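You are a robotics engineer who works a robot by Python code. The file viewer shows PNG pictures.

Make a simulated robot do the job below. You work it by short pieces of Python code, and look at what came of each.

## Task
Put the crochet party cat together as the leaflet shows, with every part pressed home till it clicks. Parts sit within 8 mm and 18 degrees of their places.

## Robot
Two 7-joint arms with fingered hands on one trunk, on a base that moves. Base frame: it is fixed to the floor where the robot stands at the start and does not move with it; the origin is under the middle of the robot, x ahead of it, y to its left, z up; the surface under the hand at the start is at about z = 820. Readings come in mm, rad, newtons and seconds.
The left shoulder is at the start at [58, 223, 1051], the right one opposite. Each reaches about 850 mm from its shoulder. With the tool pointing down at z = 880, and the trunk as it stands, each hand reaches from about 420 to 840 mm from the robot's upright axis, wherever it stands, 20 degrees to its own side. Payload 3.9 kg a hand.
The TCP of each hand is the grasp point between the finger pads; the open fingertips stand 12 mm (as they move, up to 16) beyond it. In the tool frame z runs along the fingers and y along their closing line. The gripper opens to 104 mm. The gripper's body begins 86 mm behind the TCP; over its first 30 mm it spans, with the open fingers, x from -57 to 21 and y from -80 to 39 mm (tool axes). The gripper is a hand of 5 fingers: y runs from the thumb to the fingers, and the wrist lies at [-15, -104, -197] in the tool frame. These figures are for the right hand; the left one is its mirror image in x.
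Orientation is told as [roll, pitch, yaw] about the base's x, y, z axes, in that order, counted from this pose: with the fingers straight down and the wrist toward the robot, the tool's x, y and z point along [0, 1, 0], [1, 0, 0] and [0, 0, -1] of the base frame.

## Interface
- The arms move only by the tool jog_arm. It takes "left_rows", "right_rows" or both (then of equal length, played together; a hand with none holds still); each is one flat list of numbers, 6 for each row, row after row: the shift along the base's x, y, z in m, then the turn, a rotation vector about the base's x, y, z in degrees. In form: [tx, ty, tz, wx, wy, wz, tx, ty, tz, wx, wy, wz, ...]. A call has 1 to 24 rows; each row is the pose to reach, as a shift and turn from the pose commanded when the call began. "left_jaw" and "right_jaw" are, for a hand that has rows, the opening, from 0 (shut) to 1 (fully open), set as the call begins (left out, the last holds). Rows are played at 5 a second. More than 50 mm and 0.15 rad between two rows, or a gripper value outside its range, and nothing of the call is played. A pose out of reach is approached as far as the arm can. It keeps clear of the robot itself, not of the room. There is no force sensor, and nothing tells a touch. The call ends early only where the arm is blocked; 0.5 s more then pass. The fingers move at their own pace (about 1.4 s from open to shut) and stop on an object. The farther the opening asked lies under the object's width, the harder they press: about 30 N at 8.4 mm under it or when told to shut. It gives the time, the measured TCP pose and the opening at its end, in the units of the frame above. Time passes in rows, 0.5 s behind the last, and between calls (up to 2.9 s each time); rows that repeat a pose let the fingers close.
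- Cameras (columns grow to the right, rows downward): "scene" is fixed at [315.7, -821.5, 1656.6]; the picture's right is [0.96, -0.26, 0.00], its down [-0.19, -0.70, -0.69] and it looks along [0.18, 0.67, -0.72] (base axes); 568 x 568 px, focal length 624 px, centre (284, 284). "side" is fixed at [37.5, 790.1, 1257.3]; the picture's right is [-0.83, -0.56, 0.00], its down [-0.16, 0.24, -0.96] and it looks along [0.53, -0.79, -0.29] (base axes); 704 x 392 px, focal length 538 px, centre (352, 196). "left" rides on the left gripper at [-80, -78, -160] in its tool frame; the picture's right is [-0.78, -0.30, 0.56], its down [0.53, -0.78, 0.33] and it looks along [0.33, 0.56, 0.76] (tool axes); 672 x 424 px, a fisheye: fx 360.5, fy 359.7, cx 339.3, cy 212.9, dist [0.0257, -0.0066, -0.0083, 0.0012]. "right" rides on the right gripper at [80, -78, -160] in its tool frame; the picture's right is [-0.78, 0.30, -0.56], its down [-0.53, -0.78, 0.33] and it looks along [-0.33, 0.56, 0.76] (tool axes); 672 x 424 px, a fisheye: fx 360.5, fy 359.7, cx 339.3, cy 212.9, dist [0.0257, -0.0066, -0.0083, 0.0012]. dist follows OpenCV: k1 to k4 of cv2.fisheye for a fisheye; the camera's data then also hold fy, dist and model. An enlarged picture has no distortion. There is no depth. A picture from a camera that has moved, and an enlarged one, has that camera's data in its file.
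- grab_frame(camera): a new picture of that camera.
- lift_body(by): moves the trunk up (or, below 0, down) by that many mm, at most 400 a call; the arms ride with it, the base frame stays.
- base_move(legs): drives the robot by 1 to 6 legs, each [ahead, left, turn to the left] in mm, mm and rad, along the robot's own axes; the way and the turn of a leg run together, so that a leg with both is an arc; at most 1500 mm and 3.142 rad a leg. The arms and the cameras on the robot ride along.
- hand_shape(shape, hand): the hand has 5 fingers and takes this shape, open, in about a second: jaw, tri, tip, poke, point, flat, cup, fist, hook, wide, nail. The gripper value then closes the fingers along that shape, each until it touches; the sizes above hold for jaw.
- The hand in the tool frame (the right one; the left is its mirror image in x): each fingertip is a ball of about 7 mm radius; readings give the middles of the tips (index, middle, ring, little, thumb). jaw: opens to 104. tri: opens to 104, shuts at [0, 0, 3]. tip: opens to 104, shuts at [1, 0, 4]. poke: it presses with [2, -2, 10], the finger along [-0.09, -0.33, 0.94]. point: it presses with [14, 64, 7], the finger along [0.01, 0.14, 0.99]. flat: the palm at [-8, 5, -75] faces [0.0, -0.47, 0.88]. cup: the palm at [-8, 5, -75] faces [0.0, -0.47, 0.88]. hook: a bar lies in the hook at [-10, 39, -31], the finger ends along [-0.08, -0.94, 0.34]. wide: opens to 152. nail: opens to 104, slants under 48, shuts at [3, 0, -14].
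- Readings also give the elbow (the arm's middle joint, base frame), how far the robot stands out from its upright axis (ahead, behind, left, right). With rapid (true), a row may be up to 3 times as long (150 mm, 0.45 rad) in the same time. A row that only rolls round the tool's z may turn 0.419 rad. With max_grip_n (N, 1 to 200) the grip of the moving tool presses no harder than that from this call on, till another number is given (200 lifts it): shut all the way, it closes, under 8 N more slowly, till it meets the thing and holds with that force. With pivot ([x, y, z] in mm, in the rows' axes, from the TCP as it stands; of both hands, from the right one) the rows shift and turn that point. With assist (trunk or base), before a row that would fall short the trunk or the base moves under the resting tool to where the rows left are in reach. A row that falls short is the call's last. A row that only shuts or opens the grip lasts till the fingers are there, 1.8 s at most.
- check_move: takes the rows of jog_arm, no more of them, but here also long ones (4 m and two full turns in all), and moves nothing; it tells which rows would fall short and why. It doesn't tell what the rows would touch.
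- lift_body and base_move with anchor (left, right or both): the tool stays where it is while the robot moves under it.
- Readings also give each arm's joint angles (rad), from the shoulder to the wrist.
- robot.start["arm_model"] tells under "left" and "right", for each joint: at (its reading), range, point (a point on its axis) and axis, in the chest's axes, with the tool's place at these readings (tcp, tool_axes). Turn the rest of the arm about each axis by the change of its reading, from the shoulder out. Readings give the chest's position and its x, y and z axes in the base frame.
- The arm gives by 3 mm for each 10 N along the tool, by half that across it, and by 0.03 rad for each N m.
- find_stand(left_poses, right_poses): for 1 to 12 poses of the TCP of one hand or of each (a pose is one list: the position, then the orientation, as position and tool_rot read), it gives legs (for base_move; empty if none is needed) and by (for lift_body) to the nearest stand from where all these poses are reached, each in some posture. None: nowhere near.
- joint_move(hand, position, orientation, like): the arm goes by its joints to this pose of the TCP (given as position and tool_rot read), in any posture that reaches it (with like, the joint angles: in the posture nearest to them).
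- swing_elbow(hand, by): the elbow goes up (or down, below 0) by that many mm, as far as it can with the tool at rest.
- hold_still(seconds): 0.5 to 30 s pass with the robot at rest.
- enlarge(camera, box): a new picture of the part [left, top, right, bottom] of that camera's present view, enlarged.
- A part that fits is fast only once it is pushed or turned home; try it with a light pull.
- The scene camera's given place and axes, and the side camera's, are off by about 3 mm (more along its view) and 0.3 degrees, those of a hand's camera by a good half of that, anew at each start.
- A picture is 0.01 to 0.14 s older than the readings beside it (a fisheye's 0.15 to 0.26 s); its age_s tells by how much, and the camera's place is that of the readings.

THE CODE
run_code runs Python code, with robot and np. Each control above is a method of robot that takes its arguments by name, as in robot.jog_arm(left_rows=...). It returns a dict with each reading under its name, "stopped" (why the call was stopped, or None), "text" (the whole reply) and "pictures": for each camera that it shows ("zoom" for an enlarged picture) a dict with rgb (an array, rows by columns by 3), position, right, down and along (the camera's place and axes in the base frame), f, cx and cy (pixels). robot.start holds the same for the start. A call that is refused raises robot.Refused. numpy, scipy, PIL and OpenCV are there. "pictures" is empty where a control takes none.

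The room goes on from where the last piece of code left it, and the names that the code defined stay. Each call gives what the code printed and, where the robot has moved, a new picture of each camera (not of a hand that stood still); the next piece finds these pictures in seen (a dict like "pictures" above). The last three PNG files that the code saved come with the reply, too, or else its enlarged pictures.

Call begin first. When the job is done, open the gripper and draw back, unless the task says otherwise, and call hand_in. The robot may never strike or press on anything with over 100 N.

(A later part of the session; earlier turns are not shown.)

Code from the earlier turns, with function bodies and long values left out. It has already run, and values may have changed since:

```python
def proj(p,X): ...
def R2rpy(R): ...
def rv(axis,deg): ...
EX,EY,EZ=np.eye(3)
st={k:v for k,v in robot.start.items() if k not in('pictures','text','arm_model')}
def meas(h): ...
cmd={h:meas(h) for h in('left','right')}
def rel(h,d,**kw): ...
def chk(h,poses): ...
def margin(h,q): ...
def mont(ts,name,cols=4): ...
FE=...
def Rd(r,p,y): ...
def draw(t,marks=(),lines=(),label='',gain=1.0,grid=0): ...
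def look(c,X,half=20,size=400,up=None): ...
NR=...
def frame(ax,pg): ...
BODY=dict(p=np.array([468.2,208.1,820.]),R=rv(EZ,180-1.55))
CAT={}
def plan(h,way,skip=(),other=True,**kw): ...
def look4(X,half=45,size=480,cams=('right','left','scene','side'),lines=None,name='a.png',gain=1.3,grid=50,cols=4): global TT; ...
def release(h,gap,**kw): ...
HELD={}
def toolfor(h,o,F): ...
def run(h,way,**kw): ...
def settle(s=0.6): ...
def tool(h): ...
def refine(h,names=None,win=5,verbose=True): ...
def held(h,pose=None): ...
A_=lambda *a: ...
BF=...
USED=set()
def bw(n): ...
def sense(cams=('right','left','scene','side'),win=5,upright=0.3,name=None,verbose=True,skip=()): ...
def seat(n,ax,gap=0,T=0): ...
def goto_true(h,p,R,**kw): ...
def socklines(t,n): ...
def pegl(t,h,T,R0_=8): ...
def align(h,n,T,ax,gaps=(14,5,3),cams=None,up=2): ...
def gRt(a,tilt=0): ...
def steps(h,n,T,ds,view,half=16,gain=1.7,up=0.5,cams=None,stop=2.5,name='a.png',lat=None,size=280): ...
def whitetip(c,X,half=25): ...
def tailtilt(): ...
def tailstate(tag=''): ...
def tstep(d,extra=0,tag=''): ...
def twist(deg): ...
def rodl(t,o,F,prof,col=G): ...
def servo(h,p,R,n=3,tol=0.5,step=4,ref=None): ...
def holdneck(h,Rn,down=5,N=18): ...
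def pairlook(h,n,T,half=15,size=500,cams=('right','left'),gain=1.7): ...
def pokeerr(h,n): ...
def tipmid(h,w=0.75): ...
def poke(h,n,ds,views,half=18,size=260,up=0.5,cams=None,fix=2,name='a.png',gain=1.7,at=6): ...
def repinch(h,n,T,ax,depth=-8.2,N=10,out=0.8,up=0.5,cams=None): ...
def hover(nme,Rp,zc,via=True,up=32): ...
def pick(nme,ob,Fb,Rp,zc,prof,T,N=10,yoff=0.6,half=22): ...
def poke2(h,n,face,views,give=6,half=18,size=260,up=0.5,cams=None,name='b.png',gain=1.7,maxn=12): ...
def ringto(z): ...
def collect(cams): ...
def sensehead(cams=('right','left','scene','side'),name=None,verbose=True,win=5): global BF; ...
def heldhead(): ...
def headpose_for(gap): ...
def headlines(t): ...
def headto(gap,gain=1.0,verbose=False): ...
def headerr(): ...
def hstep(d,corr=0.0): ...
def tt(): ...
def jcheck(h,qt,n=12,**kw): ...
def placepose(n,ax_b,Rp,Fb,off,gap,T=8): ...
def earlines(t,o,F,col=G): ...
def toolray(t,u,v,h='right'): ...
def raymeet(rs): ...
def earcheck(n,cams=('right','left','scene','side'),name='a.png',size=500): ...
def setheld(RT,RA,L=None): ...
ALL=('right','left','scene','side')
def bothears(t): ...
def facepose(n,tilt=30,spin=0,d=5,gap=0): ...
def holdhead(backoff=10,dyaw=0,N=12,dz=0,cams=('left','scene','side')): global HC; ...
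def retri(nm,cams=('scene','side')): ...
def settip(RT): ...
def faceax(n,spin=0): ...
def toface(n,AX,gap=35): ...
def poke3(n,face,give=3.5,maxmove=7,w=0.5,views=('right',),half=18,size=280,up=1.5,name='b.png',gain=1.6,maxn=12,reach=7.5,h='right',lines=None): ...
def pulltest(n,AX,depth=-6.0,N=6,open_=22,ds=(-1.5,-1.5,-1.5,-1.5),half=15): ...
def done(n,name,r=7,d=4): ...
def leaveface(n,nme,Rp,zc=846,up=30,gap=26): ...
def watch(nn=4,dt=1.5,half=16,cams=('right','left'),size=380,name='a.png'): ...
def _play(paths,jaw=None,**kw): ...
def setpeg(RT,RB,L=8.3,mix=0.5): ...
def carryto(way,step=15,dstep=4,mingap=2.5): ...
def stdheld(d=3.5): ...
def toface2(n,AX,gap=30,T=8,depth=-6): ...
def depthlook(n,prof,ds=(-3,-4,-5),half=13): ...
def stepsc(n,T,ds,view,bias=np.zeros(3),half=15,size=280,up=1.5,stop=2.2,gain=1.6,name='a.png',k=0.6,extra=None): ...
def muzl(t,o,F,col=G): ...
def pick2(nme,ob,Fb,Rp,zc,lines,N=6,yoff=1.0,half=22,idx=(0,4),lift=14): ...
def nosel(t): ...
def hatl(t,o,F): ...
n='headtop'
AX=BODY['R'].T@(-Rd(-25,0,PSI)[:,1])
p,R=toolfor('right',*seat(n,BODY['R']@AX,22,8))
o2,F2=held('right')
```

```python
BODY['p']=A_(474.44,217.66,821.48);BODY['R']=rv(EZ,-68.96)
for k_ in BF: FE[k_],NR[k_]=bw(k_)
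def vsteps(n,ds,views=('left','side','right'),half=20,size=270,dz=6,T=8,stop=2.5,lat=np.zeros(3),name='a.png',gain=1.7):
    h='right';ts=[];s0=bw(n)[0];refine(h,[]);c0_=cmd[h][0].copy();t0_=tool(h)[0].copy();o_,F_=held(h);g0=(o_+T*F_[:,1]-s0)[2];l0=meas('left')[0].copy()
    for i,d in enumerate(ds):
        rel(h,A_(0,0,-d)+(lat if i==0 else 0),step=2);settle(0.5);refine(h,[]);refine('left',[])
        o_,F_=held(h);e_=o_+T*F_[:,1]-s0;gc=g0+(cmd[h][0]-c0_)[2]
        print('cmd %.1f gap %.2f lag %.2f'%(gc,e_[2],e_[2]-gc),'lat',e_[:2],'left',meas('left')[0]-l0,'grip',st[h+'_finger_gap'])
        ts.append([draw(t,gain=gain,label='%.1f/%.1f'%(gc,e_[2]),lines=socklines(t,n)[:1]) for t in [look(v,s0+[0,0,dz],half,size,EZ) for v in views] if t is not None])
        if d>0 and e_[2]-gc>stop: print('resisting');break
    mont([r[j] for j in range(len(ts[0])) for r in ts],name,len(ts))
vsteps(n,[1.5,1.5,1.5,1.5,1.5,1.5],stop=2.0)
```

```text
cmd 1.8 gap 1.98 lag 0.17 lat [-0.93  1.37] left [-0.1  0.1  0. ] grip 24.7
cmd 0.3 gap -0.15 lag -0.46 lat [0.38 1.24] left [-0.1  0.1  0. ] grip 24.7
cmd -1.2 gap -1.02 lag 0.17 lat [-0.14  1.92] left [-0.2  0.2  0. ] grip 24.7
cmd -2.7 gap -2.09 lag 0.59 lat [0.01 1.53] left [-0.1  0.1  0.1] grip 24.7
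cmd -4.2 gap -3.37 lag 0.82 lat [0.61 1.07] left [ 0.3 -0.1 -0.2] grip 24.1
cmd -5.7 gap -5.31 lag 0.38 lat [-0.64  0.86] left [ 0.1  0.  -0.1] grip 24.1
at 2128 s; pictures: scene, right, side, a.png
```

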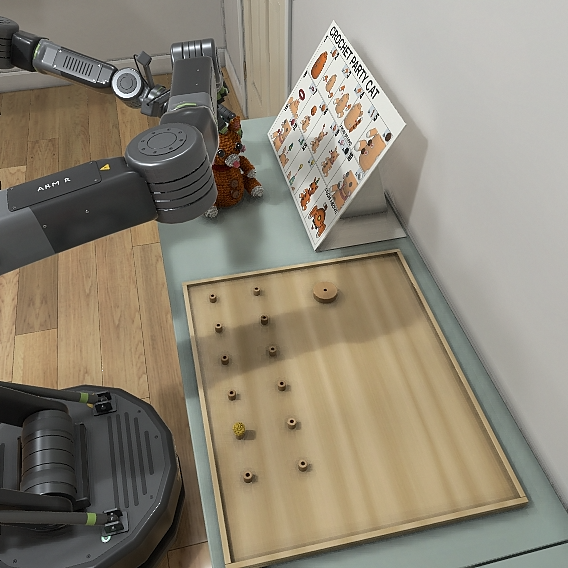

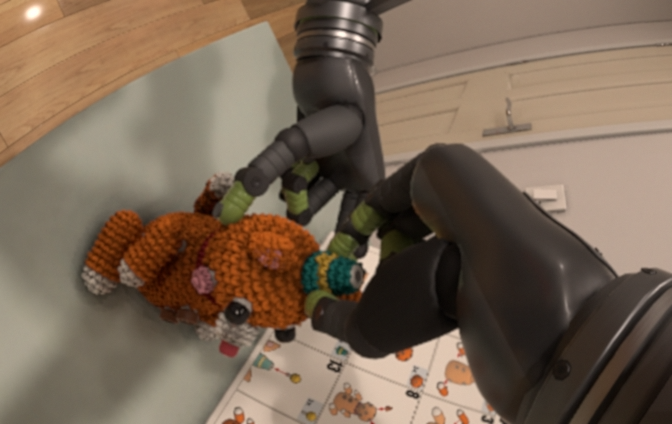

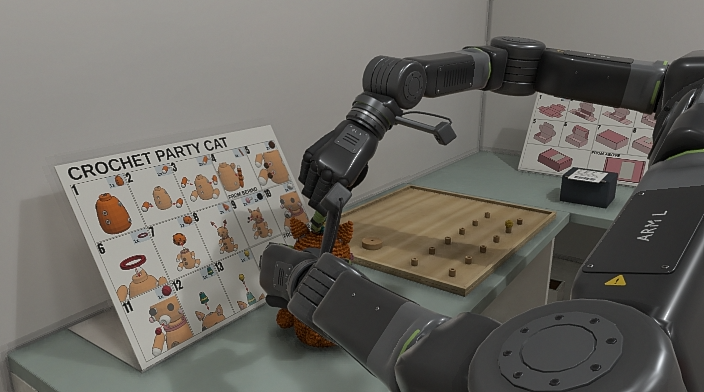

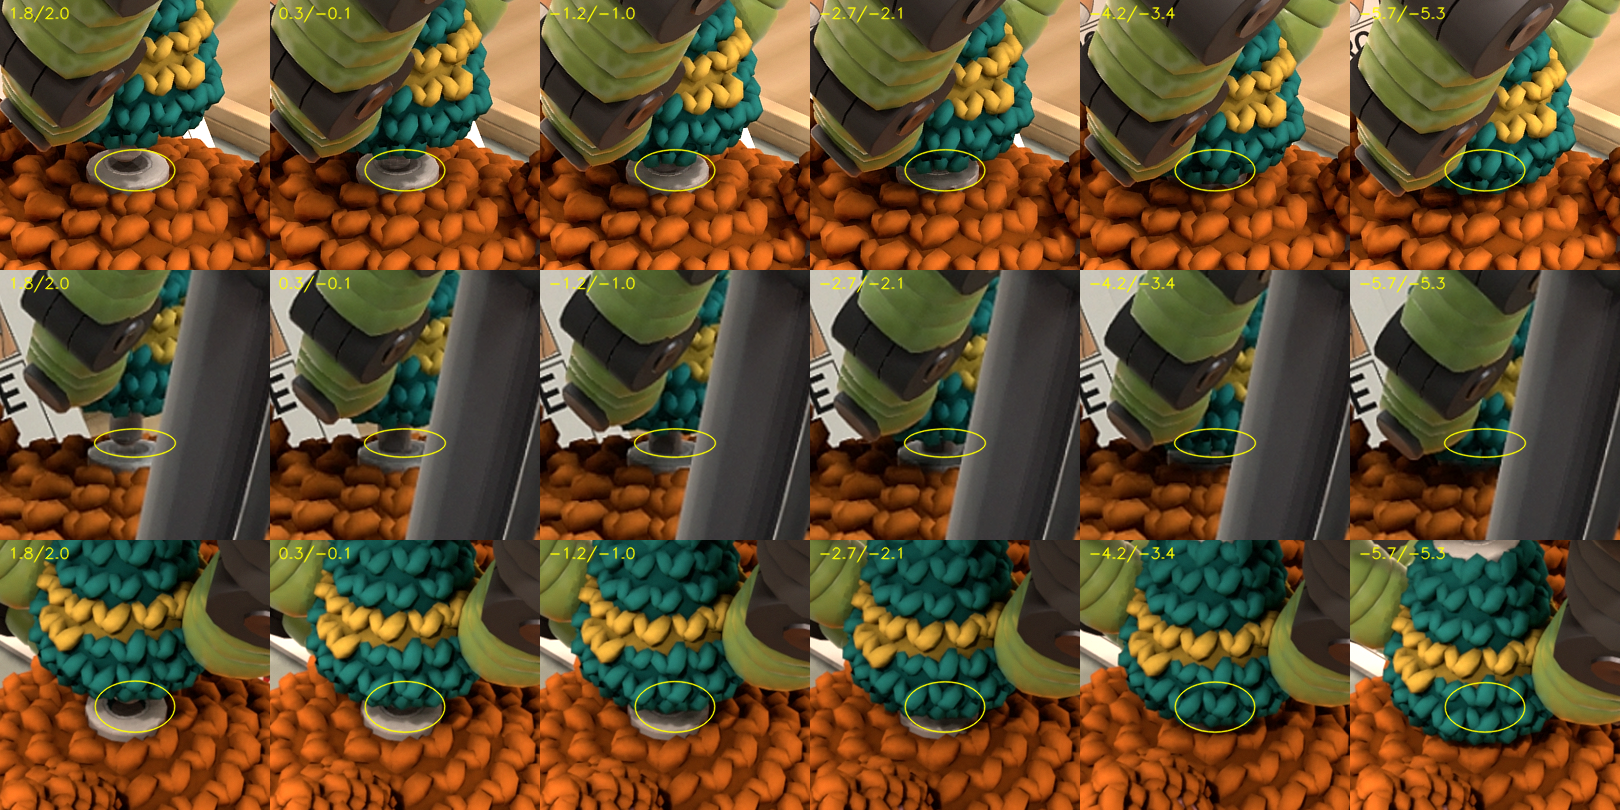

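```python
vsteps(n,[1.5,1.5,1.5,1.5,1.5,1.2],stop=3.0,dz=12,half=24)
print(st['right_fingertips'])
```

```text
cmd -6.8 gap -6.80 lag 0.01 lat [-0.21  0.13] left [ 0.1 -0.1  0. ] grip 24.0
cmd -8.3 gap -8.13 lag 0.18 lat [-0.75  1.32] left [0.  0.1 0. ] grip 23.6
cmd -9.8 gap -7.18 lag 2.63 lat [-2.01  1.25] left [-0.4  0.1  0.1] grip 23.5
cmd -11.3 gap -8.27 lag 3.04 lat [-1.61  1.49] left [-0.4  0.4  0.1] grip 23.6
resisting
[[0.6, 17.5, 3.9], [-7.6, -2.4, -59.1], [-25.8, -5.1, -65.1], [-36.8, -6.5, -70.9], [-0.3, -16.9, 3.5]]
at 2132 s; pictures: scene, right, side, a.png
```

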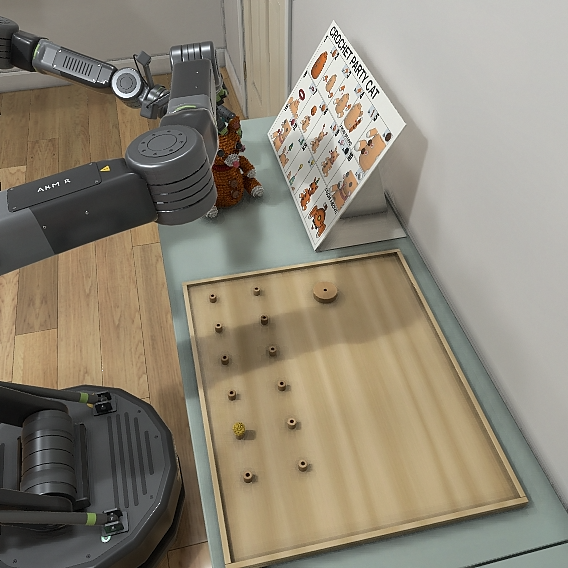

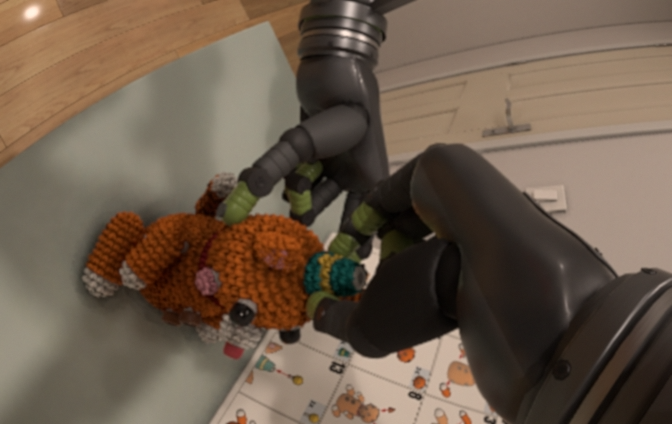

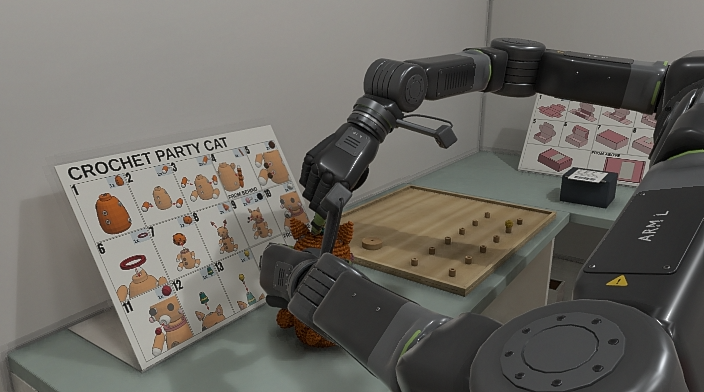

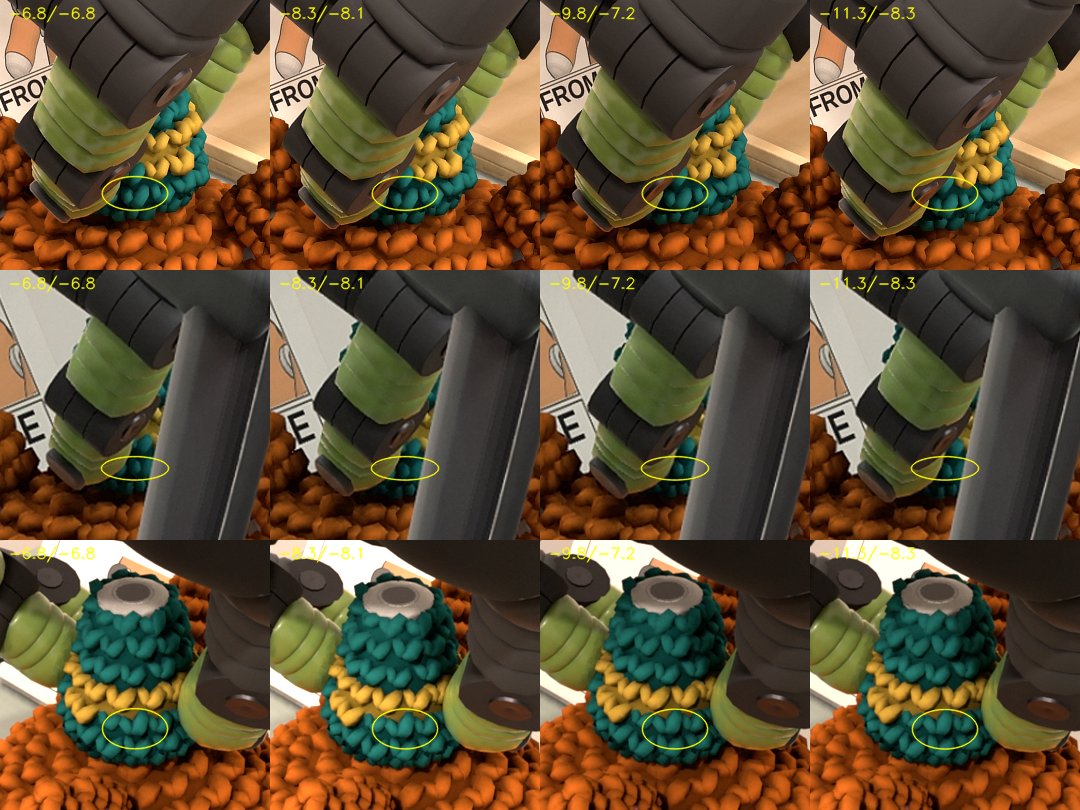

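```python
vsteps(n,[1.5,-2.5,-2,-1.5,-1.5,-1.5,-1.5],stop=9,dz=12,half=24,views=('left','right'))
print(st['right_fingertips'])
```

```text
cmd -9.8 gap -9.20 lag 0.57 lat [-1.02  0.9 ] left [0.8 0.  1.6] grip 24.0
cmd -7.3 gap -8.80 lag -1.53 lat [-1.12  0.67] left [ 0.8 -0.1  1.6] grip 24.0
cmd -5.3 gap -8.50 lag -3.23 lat [-0.29  0.55] left [1.1 0.  1.8] grip 24.1
cmd -3.8 gap -7.05 lag -3.28 lat [0.45 0.68] left [0.  0.2 0.5] grip 24.2
cmd -2.3 gap -6.73 lag -4.47 lat [-0.65  1.12] left [0.1 0.4 0.4] grip 20.4
cmd -0.8 gap -5.61 lag -4.84 lat [-0.54  1.29] left [ 1.   0.1 -1. ] grip 18.2
cmd 0.7 gap -3.84 lag -4.57 lat [-0.07  2.  ] left [ 1.1  0.2 -0.9] grip 17.8
[[0.3, 18.6, 4.5], [-7.6, -2.4, -59.1], [-25.8, -5.1, -65.1], [-36.8, -6.5, -70.9], [0.0, -15.6, 2.3]]
at 2141 s; pictures: scene, right, side, a.png
```

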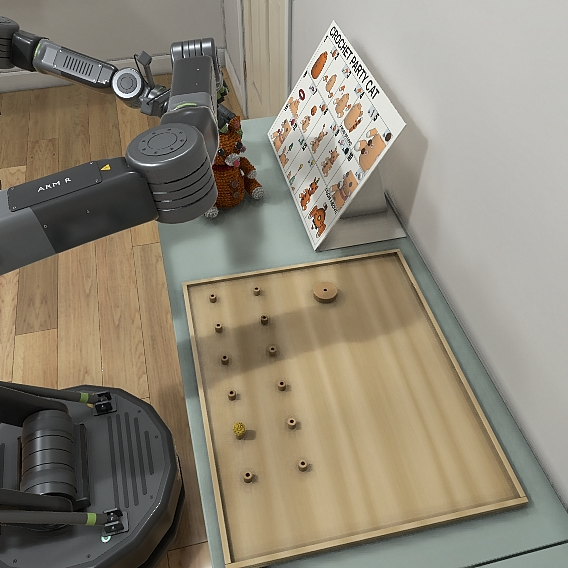

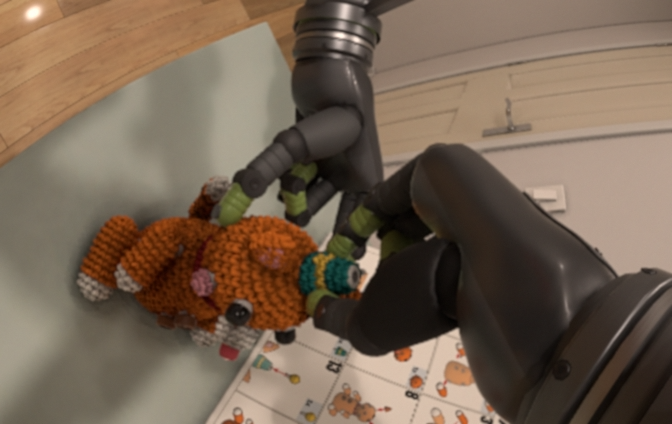

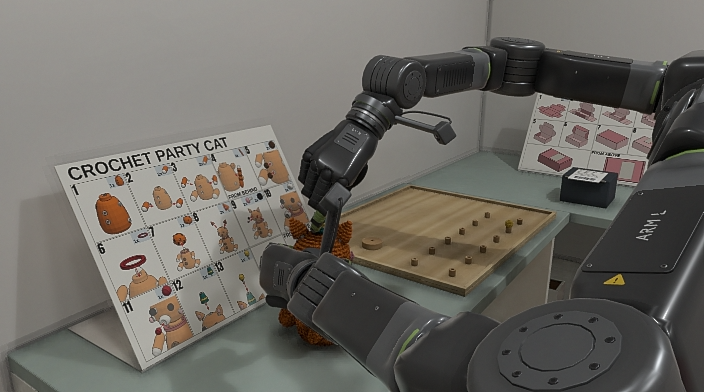

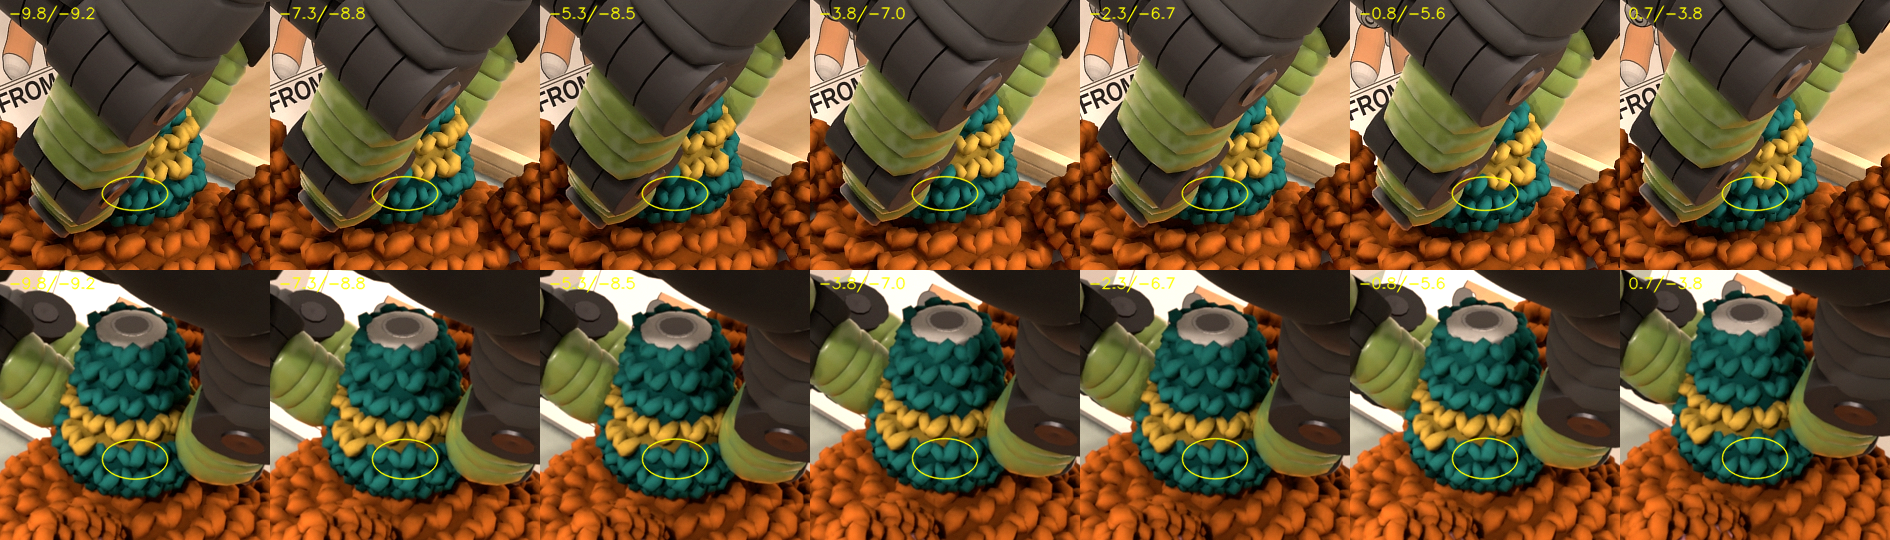

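```python
rel('right',[0,0,-3],step=2);settle(0.5);release('right',42);settle(0.5);rel('right',[0,0,50],step=6);settle()
USED.add('headtop');BF['hattop']=(BF['headtop'][0]+[0,0,28],EZ.copy())
s_=BF['headtop'][0];CAT['hat']=[(s_+[0,0,6],s_+[0,0,7],13),(s_+[0,0,20],s_+[0,0,21],8.5)]
sense(cams=ALL,upright=1.5)
def hatl2(t):
    o2,F2=seat('headtop',BODY['R']@EX,-8,8);return hatl(t,o2,F2)
look4(bw('headtop')[0]+[0,0,10],half=32,size=480,gain=1.6,cams=ALL,lines=hatl2);
```

```text
seen right:hattop left:hattop scene:hattop side:hattop +0 static
body [474.66 218.96 820.81] rpy [ -0.01  -0.02 -68.96] moved [ 0.22  1.3  -0.67 -0.02  0.    0.  ] {'right': [-0.78, -0.17, -0.3], 'left': [-0.55, 1.94, -2.43]}
at 2147 s; pictures: scene, right, side, z.png, a.png
```

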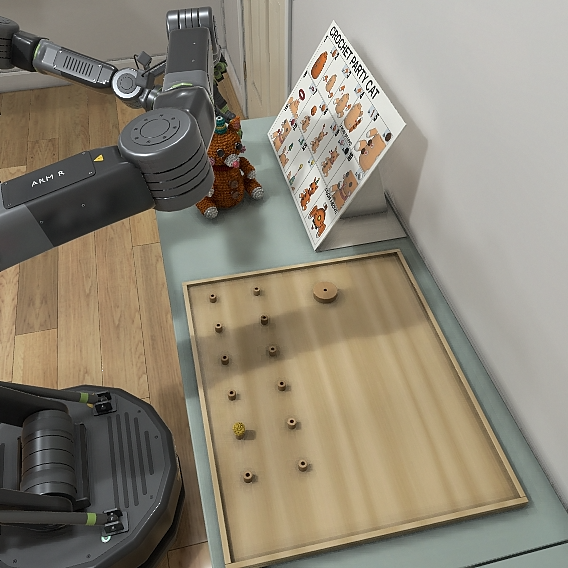

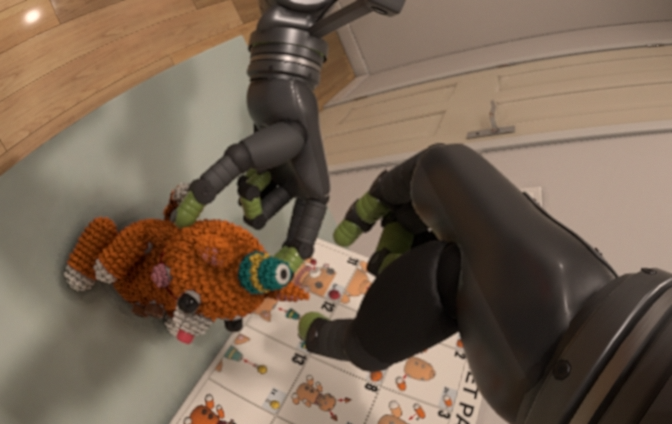

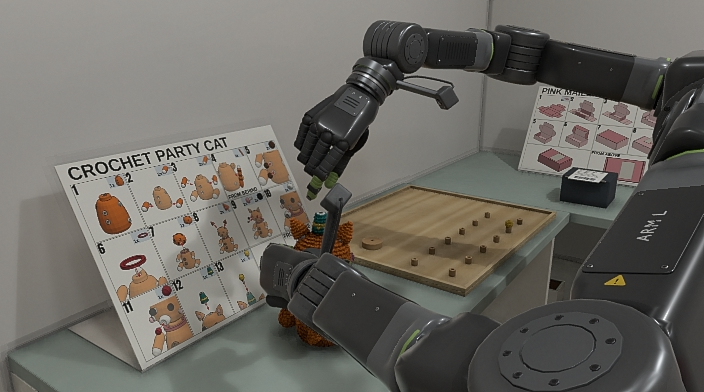

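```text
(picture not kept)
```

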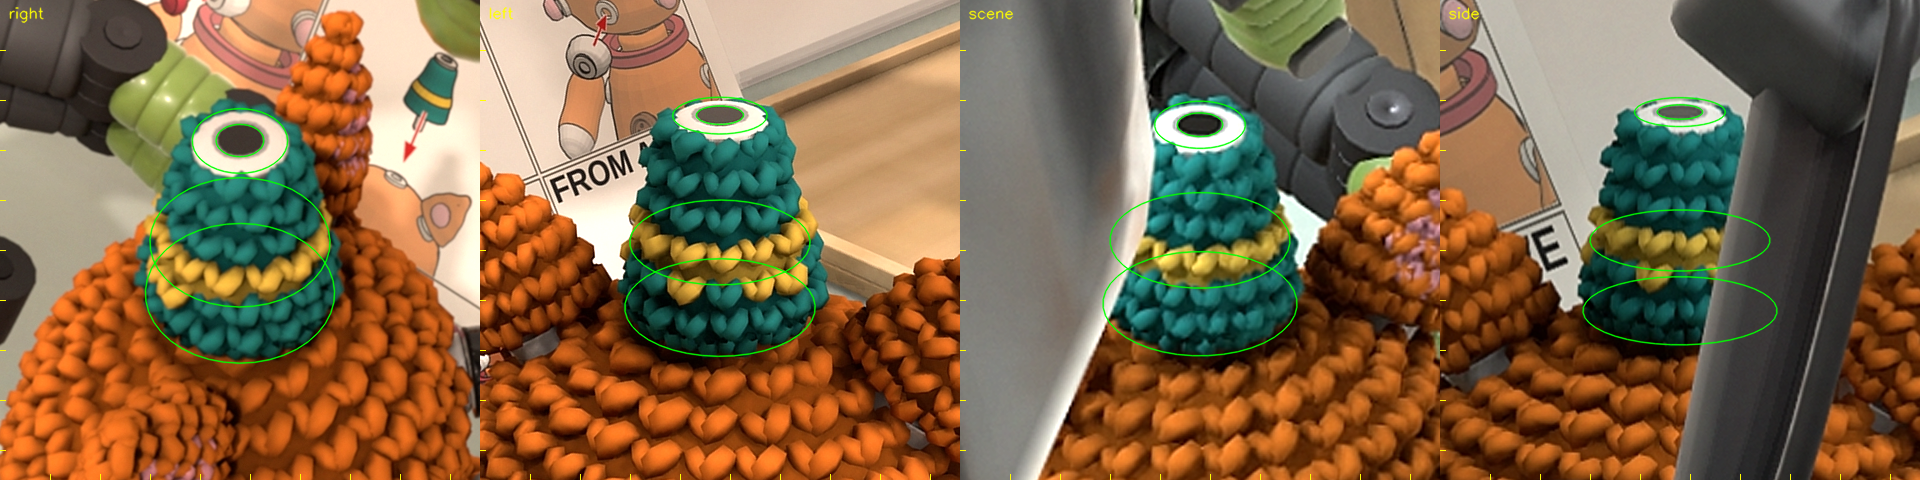

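```python
Rp=Rd(-25,0,-5);c0,Ra=cmd['right']
pp=A_(379.6,-348.8,850)-3.7*Rp[:,2]
way=[(c0+[0,0,20],Ra),(c0+[0,-80,30],Rd(-25,0,90)),([480,-20,1050],Rd(-25,0,65)),([450,-250,980],Rd(-25,0,20)),(pp+[0,0,80],Rp),(pp+[0,0,35],Rp)]
plan('right',way+[(pp,Rp)],skip=('pom',));run('right',way);release('right',36);settle();refine('right')
POMP=[(0,5),(-4,9),(-8.5,10.3),(-13,9),(-18,3)]
ob=A_(379.6,-348.8,841.3);Fb=frame(-Rp[:,1],-EZ)
look4(ob+[0,0,7],half=20,size=520,gain=1.5,cams=('right','scene','side'),lines=lambda t:rodl(t,ob,Fb,POMP));
print(st['right_joint angles'],margin('right',np.array(st['right_joint angles'])))
```

```text
right [ 473.23  218.06 1074.71] ik True mg 0.37 [(51.8, 'cat_hat', 't0'), (68.1, 'cat_earL', 't0'), (69.6, 'cat_earR', 't4'), (79.4, 'cat_head', 't0')]
right [ 473.23  138.06 1084.71] ik True mg 0.43 [(48.8, 'cat_hat', 't0'), (67.5, 'cat_earR', 't0'), (68.8, 'cat_earL', 't0'), (79.0, 'cat_head', 't0')]
right [ 480.  -20. 1050.] ik True mg 0.54 [(84.0, 'cat_hat', 'f0'), (88.7, 'cat_earR', 'f0'), (101.3, 'cat_head', 't0'), (105.1, 'cat_eyeR', 't0')]
right [ 450. -250.  980.] ik True mg 0.25 [(142.6, 'tray', 't0'), (148.6, 'table', 't0'), (151.8, 'rim', 't4'), (189.9, 'cat_eyeR', 'f0')]
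right [ 379.74 -347.24  933.35] ik True mg 0.11 [(83.3, 'rim', 't4'), (96.0, 'tray', 't0'), (102.0, 'table', 't0'), (305.3, 'leaflet', 'f0')]
right [ 379.74 -347.24  888.35] ik True mg 0.12 [(39.4, 'rim', 't4'), (51.0, 'tray', 't0'), (57.0, 'table', 't0'), (336.1, 'OTHER', 'upper')]
right [ 379.74 -347.24  853.35] ik True mg 0.17 [(8.6, 'rim', 't4'), (16.0, 'tray', 't0'), (22.0, 'table', 't0'), (336.1, 'OTHER', 'upper')]
every row is in reach
[1.791, 1.232, -2.094, 2.377, 0.597, -1.489, 1.25] 0.1362700000000001
at 2155 s; pictures: scene, right, side, a.png
```

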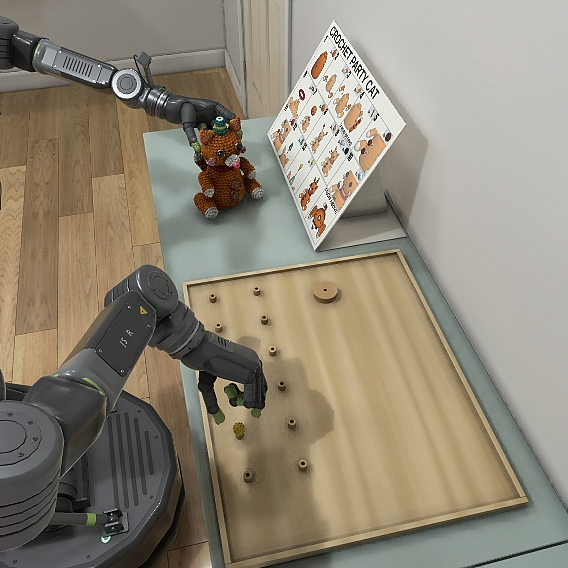

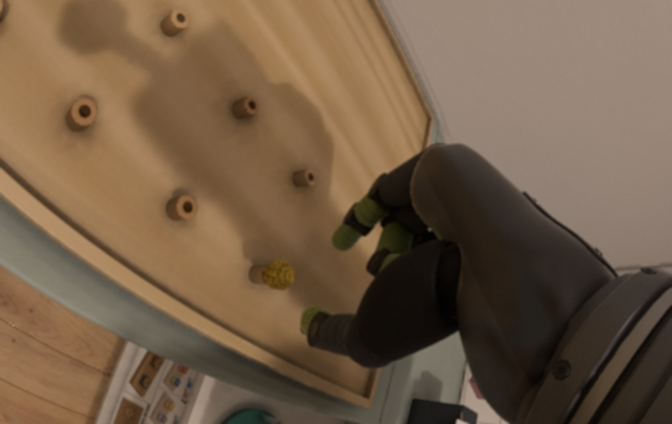

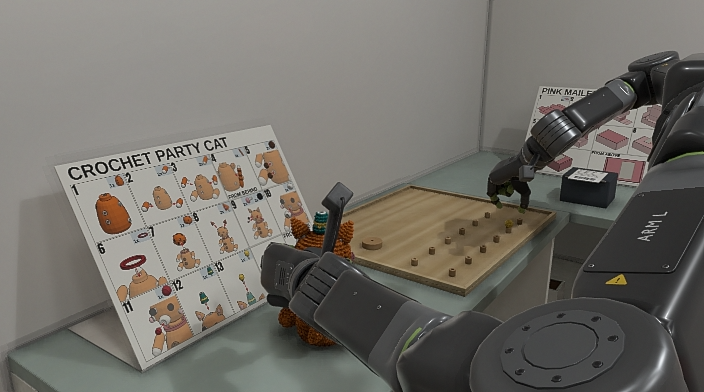

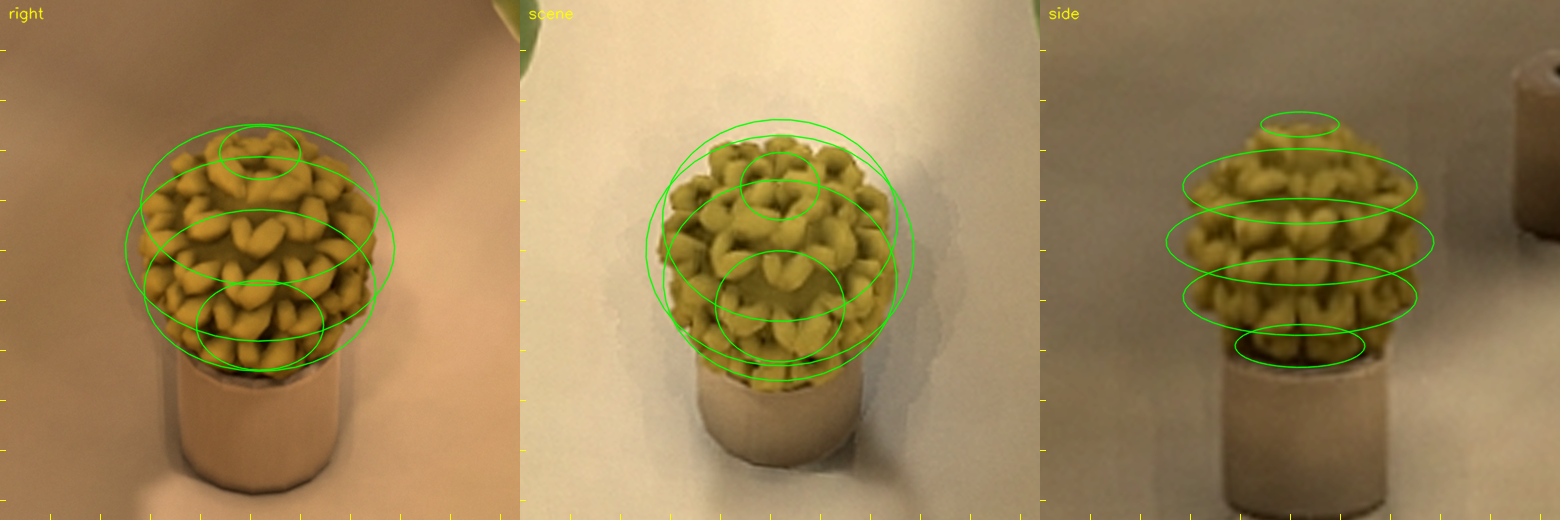

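```python
POMP=[(0,5),(-8.3,9),(-17,3)]
ob=A_(379.4,-348.9,841.1)
pick('pom',ob,Fb,Rp,848.7,POMP,8,N=6,yoff=1)
print(HELD['right'])
```

```text
final err [-1.01 -0.27 -0.08]
right gap 12.1 [[1.3, 14.5, 4.6], [-8.1, -2.9, -54.5], [-24.8, -6.1, -62.4], [-35.9, -6.8, -67.2], [0.6, -12.8, 3.0]]
right gap 10.6 [[0.3, 13.0, 3.5], [-7.8, -2.5, -58.0], [-25.3, -5.1, -64.9], [-35.9, -5.6, -69.6], [0.6, -13.4, 3.2]]
10.7 [[0.3, 13.0, 3.5], [-8.9, -3.0, -58.7], [-24.9, -3.9, -64.6], [-36.5, -5.9, -71.4], [1.0, -13.5, 2.4]]
(array([ 3.5 ,  0.12, 10.44]), array([[-0.  ,  0.42, -0.91],
       [-1.  ,  0.  ,  0.  ],
       [ 0.  ,  0.91,  0.42]]))
at 2168 s; pictures: scene, right, side, b.png, a.png
```

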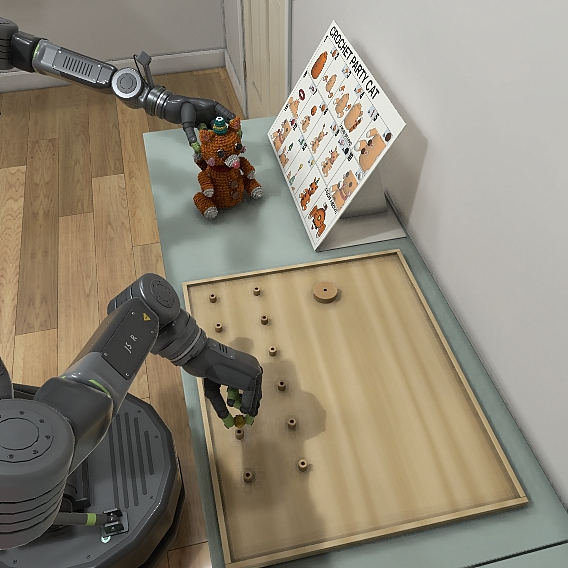

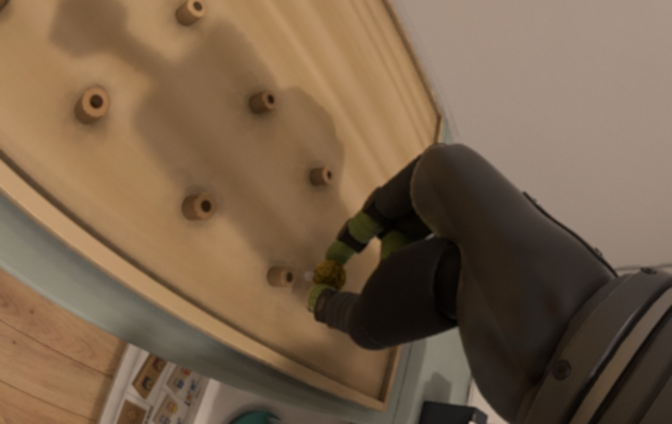

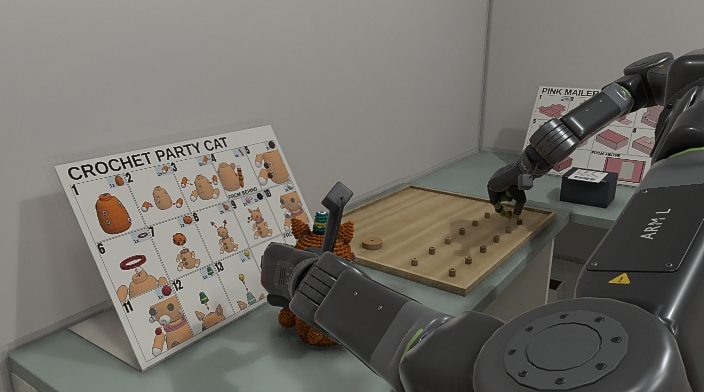

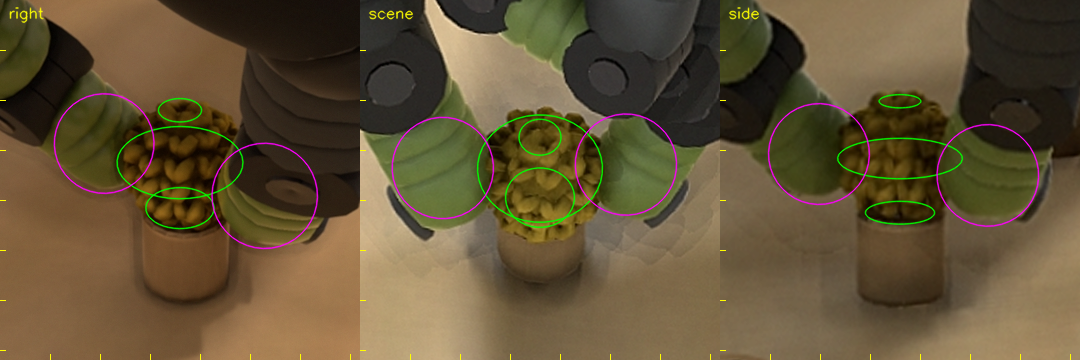

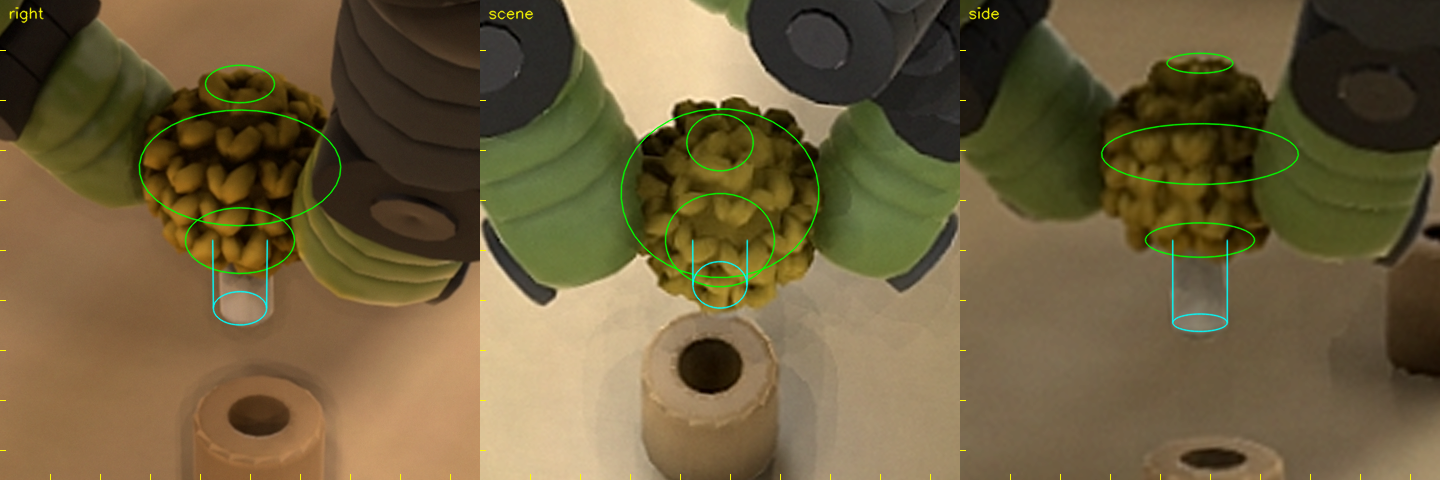

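```python
n='hattop';PSI=75
AX=BODY['R'].T@(-Rd(-25,0,PSI)[:,1])
p,R=toolfor('right',*seat(n,BODY['R']@AX,35,8));print(p,np.degrees(R2rpy(R)))
c0,Ra=cmd['right']
way=[(c0+[15,5,45],Ra),([460,-230,980],Rd(-25,0,20)),([480,-20,1060],Rd(-25,0,55)),(p+[0,-70,15],Rd(-25,0,70)),(p,R)]
p2,R2=toolfor('right',*seat(n,BODY['R']@AX,-8,8))
qe=plan('right',way+[(p2,R2)]);ok_='every row' in chk('right',[(np.asarray(a,float),b) for a,b in way+[(p2,R2)]]).split('\n')[0]
if ok_:
    carryto(way,mingap=6);settle();sense(cams=ALL,upright=1.5)
    o2,F2=held('right');look4(o2-2*F2[:,1],half=20,size=480,gain=1.6,cams=ALL,lines=lambda t:rodl(t,o2,F2,POMP)+pegl(t,'right',8,8));
```

```text
[ 473.44  219.31 1070.07] [-25.09   0.21  74.84]
right [ 395.48 -341.95  918.79] ik True mg 0.17 [(56.7, 'rim', 't4'), (59.5, 'tray', 't0'), (65.5, 'table', 't0'), (336.1, 'OTHER', 'upper')]
right [ 460. -230.  980.] ik True mg 0.18 [(92.2, 'tray', 't0'), (93.5, 'rim', 't4'), (98.2, 'table', 't0'), (273.7, 'leaflet', 'f0')]
right [ 480.  -20. 1060.] ik True mg 0.30 [(151.2, 'tray', 't0'), (157.2, 'table', 't0'), (171.5, 'rim', 't4'), (186.0, 'cat_eyeR', 'f0')]
right [ 473.44  149.31 1085.07] ik True mg 0.47 [(75.5, 'cat_hat', 'f0'), (85.7, 'cat_earR', 't0'), (96.4, 'cat_earL', 'f0'), (98.9, 'cat_head', 't0')]
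right [ 473.44  219.31 1070.07] ik True mg 0.28 [(43.0, 'cat_hat', 't0'), (58.7, 'cat_earR', 't4'), (59.1, 'cat_earL', 't0'), (72.6, 'cat_head', 't0')]
right [ 473.44  219.29 1027.07] ik True mg 0.28 [(3.5, 'cat_hat', 't0'), (24.6, 'cat_earR', 't4'), (25.5, 'cat_earL', 't0'), (29.9, 'cat_head', 't0')]
every row is in reach
11.9 [0.3, 13.0, 3.5] [0.7, -14.5, 3.3]
11.7 [0.3, 13.0, 3.5] [0.7, -14.5, 3.3]
11.5 [0.3, 13.0, 3.5] [0.7, -14.5, 3.3]
11.0 [1.2, 12.8, 3.4] [0.7, -14.5, 3.3]
10.7 [1.2, 12.8, 3.4] [1.5, -15.3, 3.9]
seen right:hattop left:hattop scene:hattop side:hattop +0 static
body [475.67 217.06 821.47] rpy [ -0.     0.04 -68.96] moved [ 1.02 -1.9   0.66  0.06  0.01 -0.  ] {'right': [-0.51, 0.6, -1.44], 'left': [-0.26, 2.35, -1.93]}
at 2181 s; pictures: scene, right, side, z.png, a.png
```

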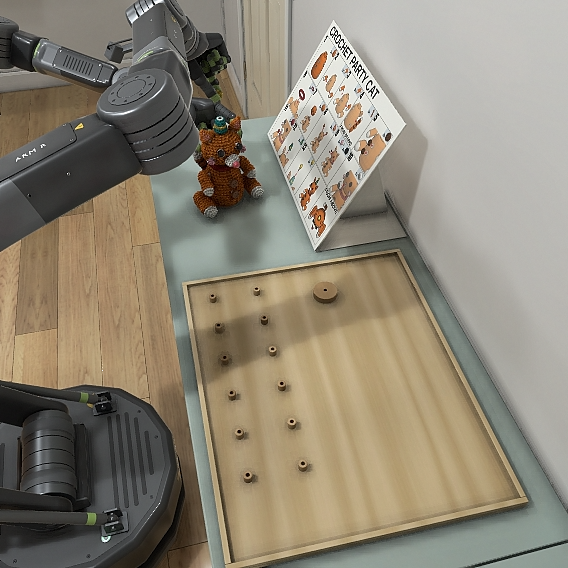

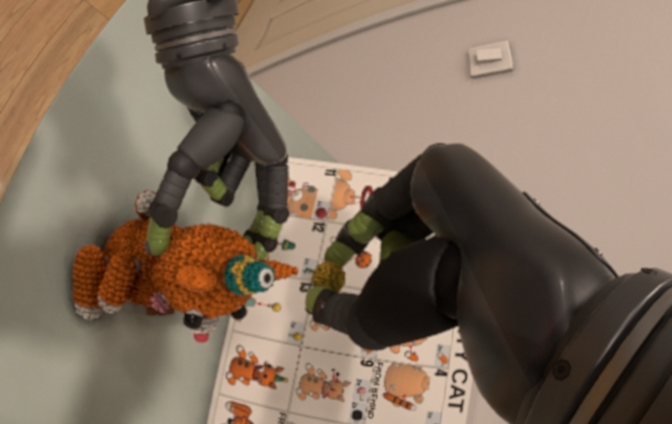

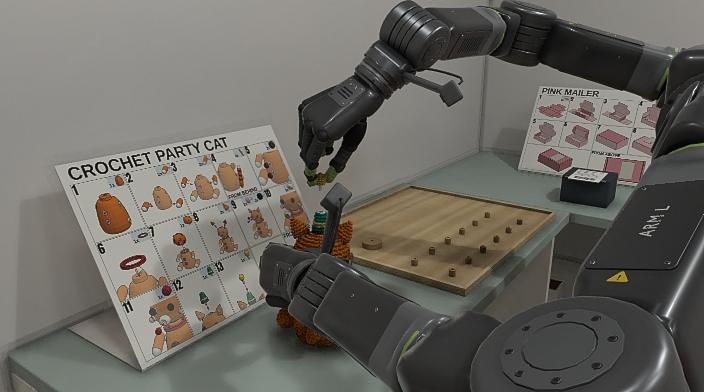

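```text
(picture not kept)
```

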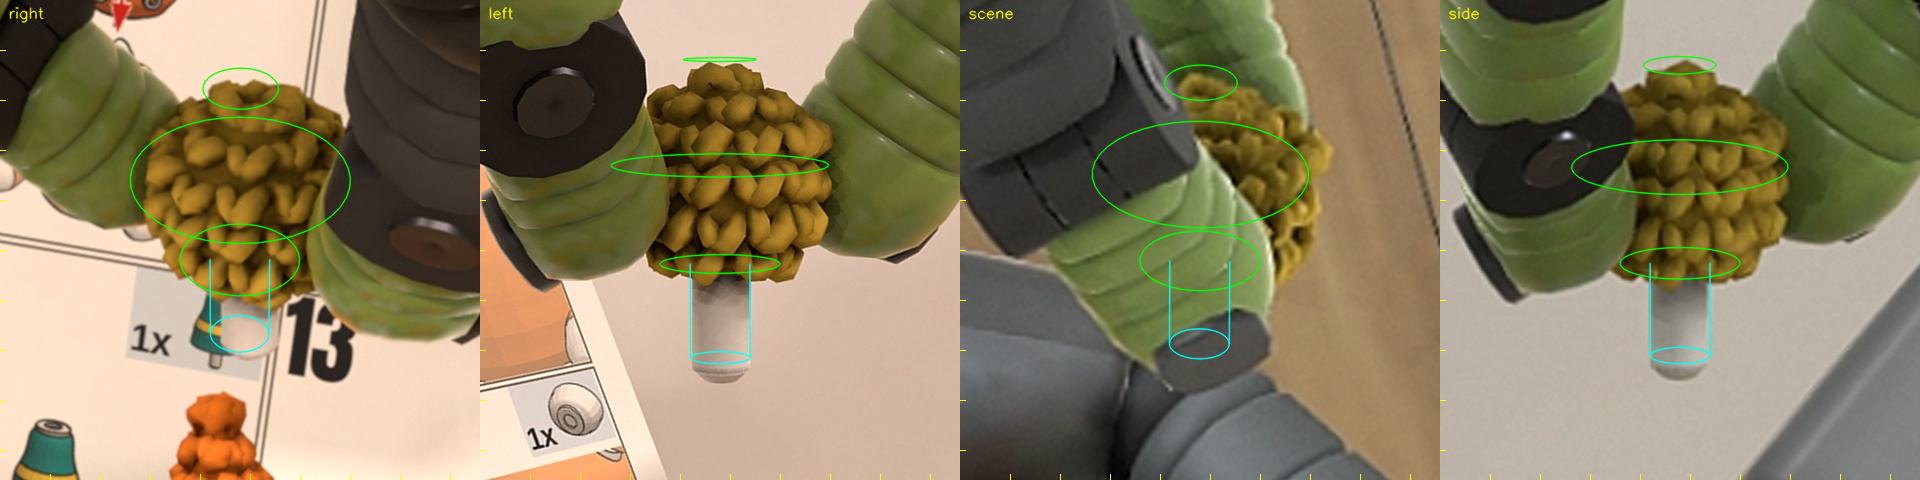

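```python
settip([toolray(TT['left'],240,375),toolray(TT['side'],239,372),toolray(TT['right'],250,343)])
align('right',n,8,AX,gaps=(18,10),cams=ALL,up=1.5)
o2,F2=held('right')
look4(bw(n)[0]+[0,0,7],half=16,size=480,gain=1.6,cams=ALL,lines=lambda t:socklines(t,n)+pegl(t,'right',8,8));print(BODY['p'])
```

```text
tip [ 6.74 -0.38 19.6 ] was [ 6.89  0.14 17.68] [0.06 0.08 0.15]
gap 18.73 lateral [ 0.49 -1.21 -0.  ] angle 0.5 ax in body [ 0.81 -0.59  0.01]
gap 8.85 lateral [1.28 0.22 0.  ] angle 0.3 ax in body [ 0.81 -0.59 -0.  ]
[475.28 216.78 821.47]
at 2184 s; pictures: scene, right, side, z.png, a.png
```

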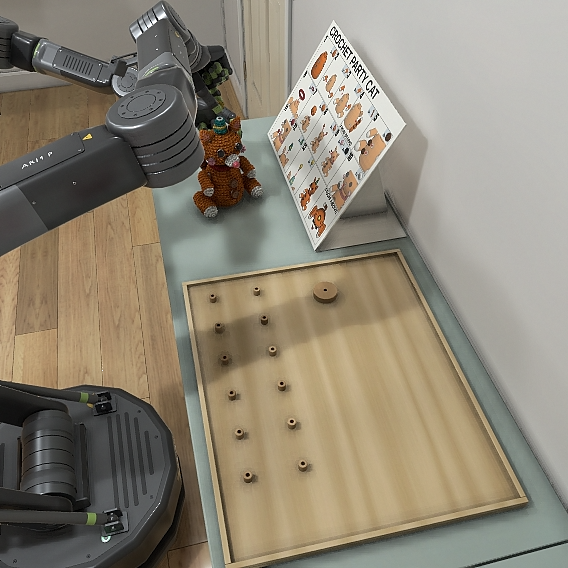

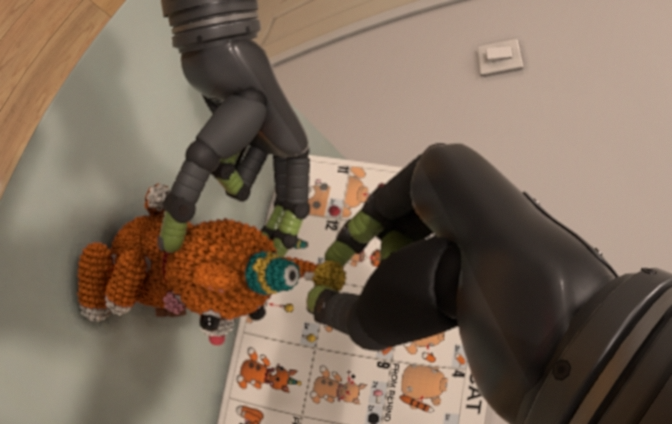

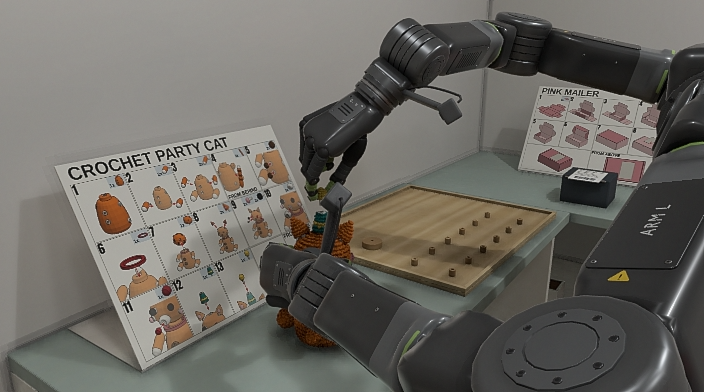

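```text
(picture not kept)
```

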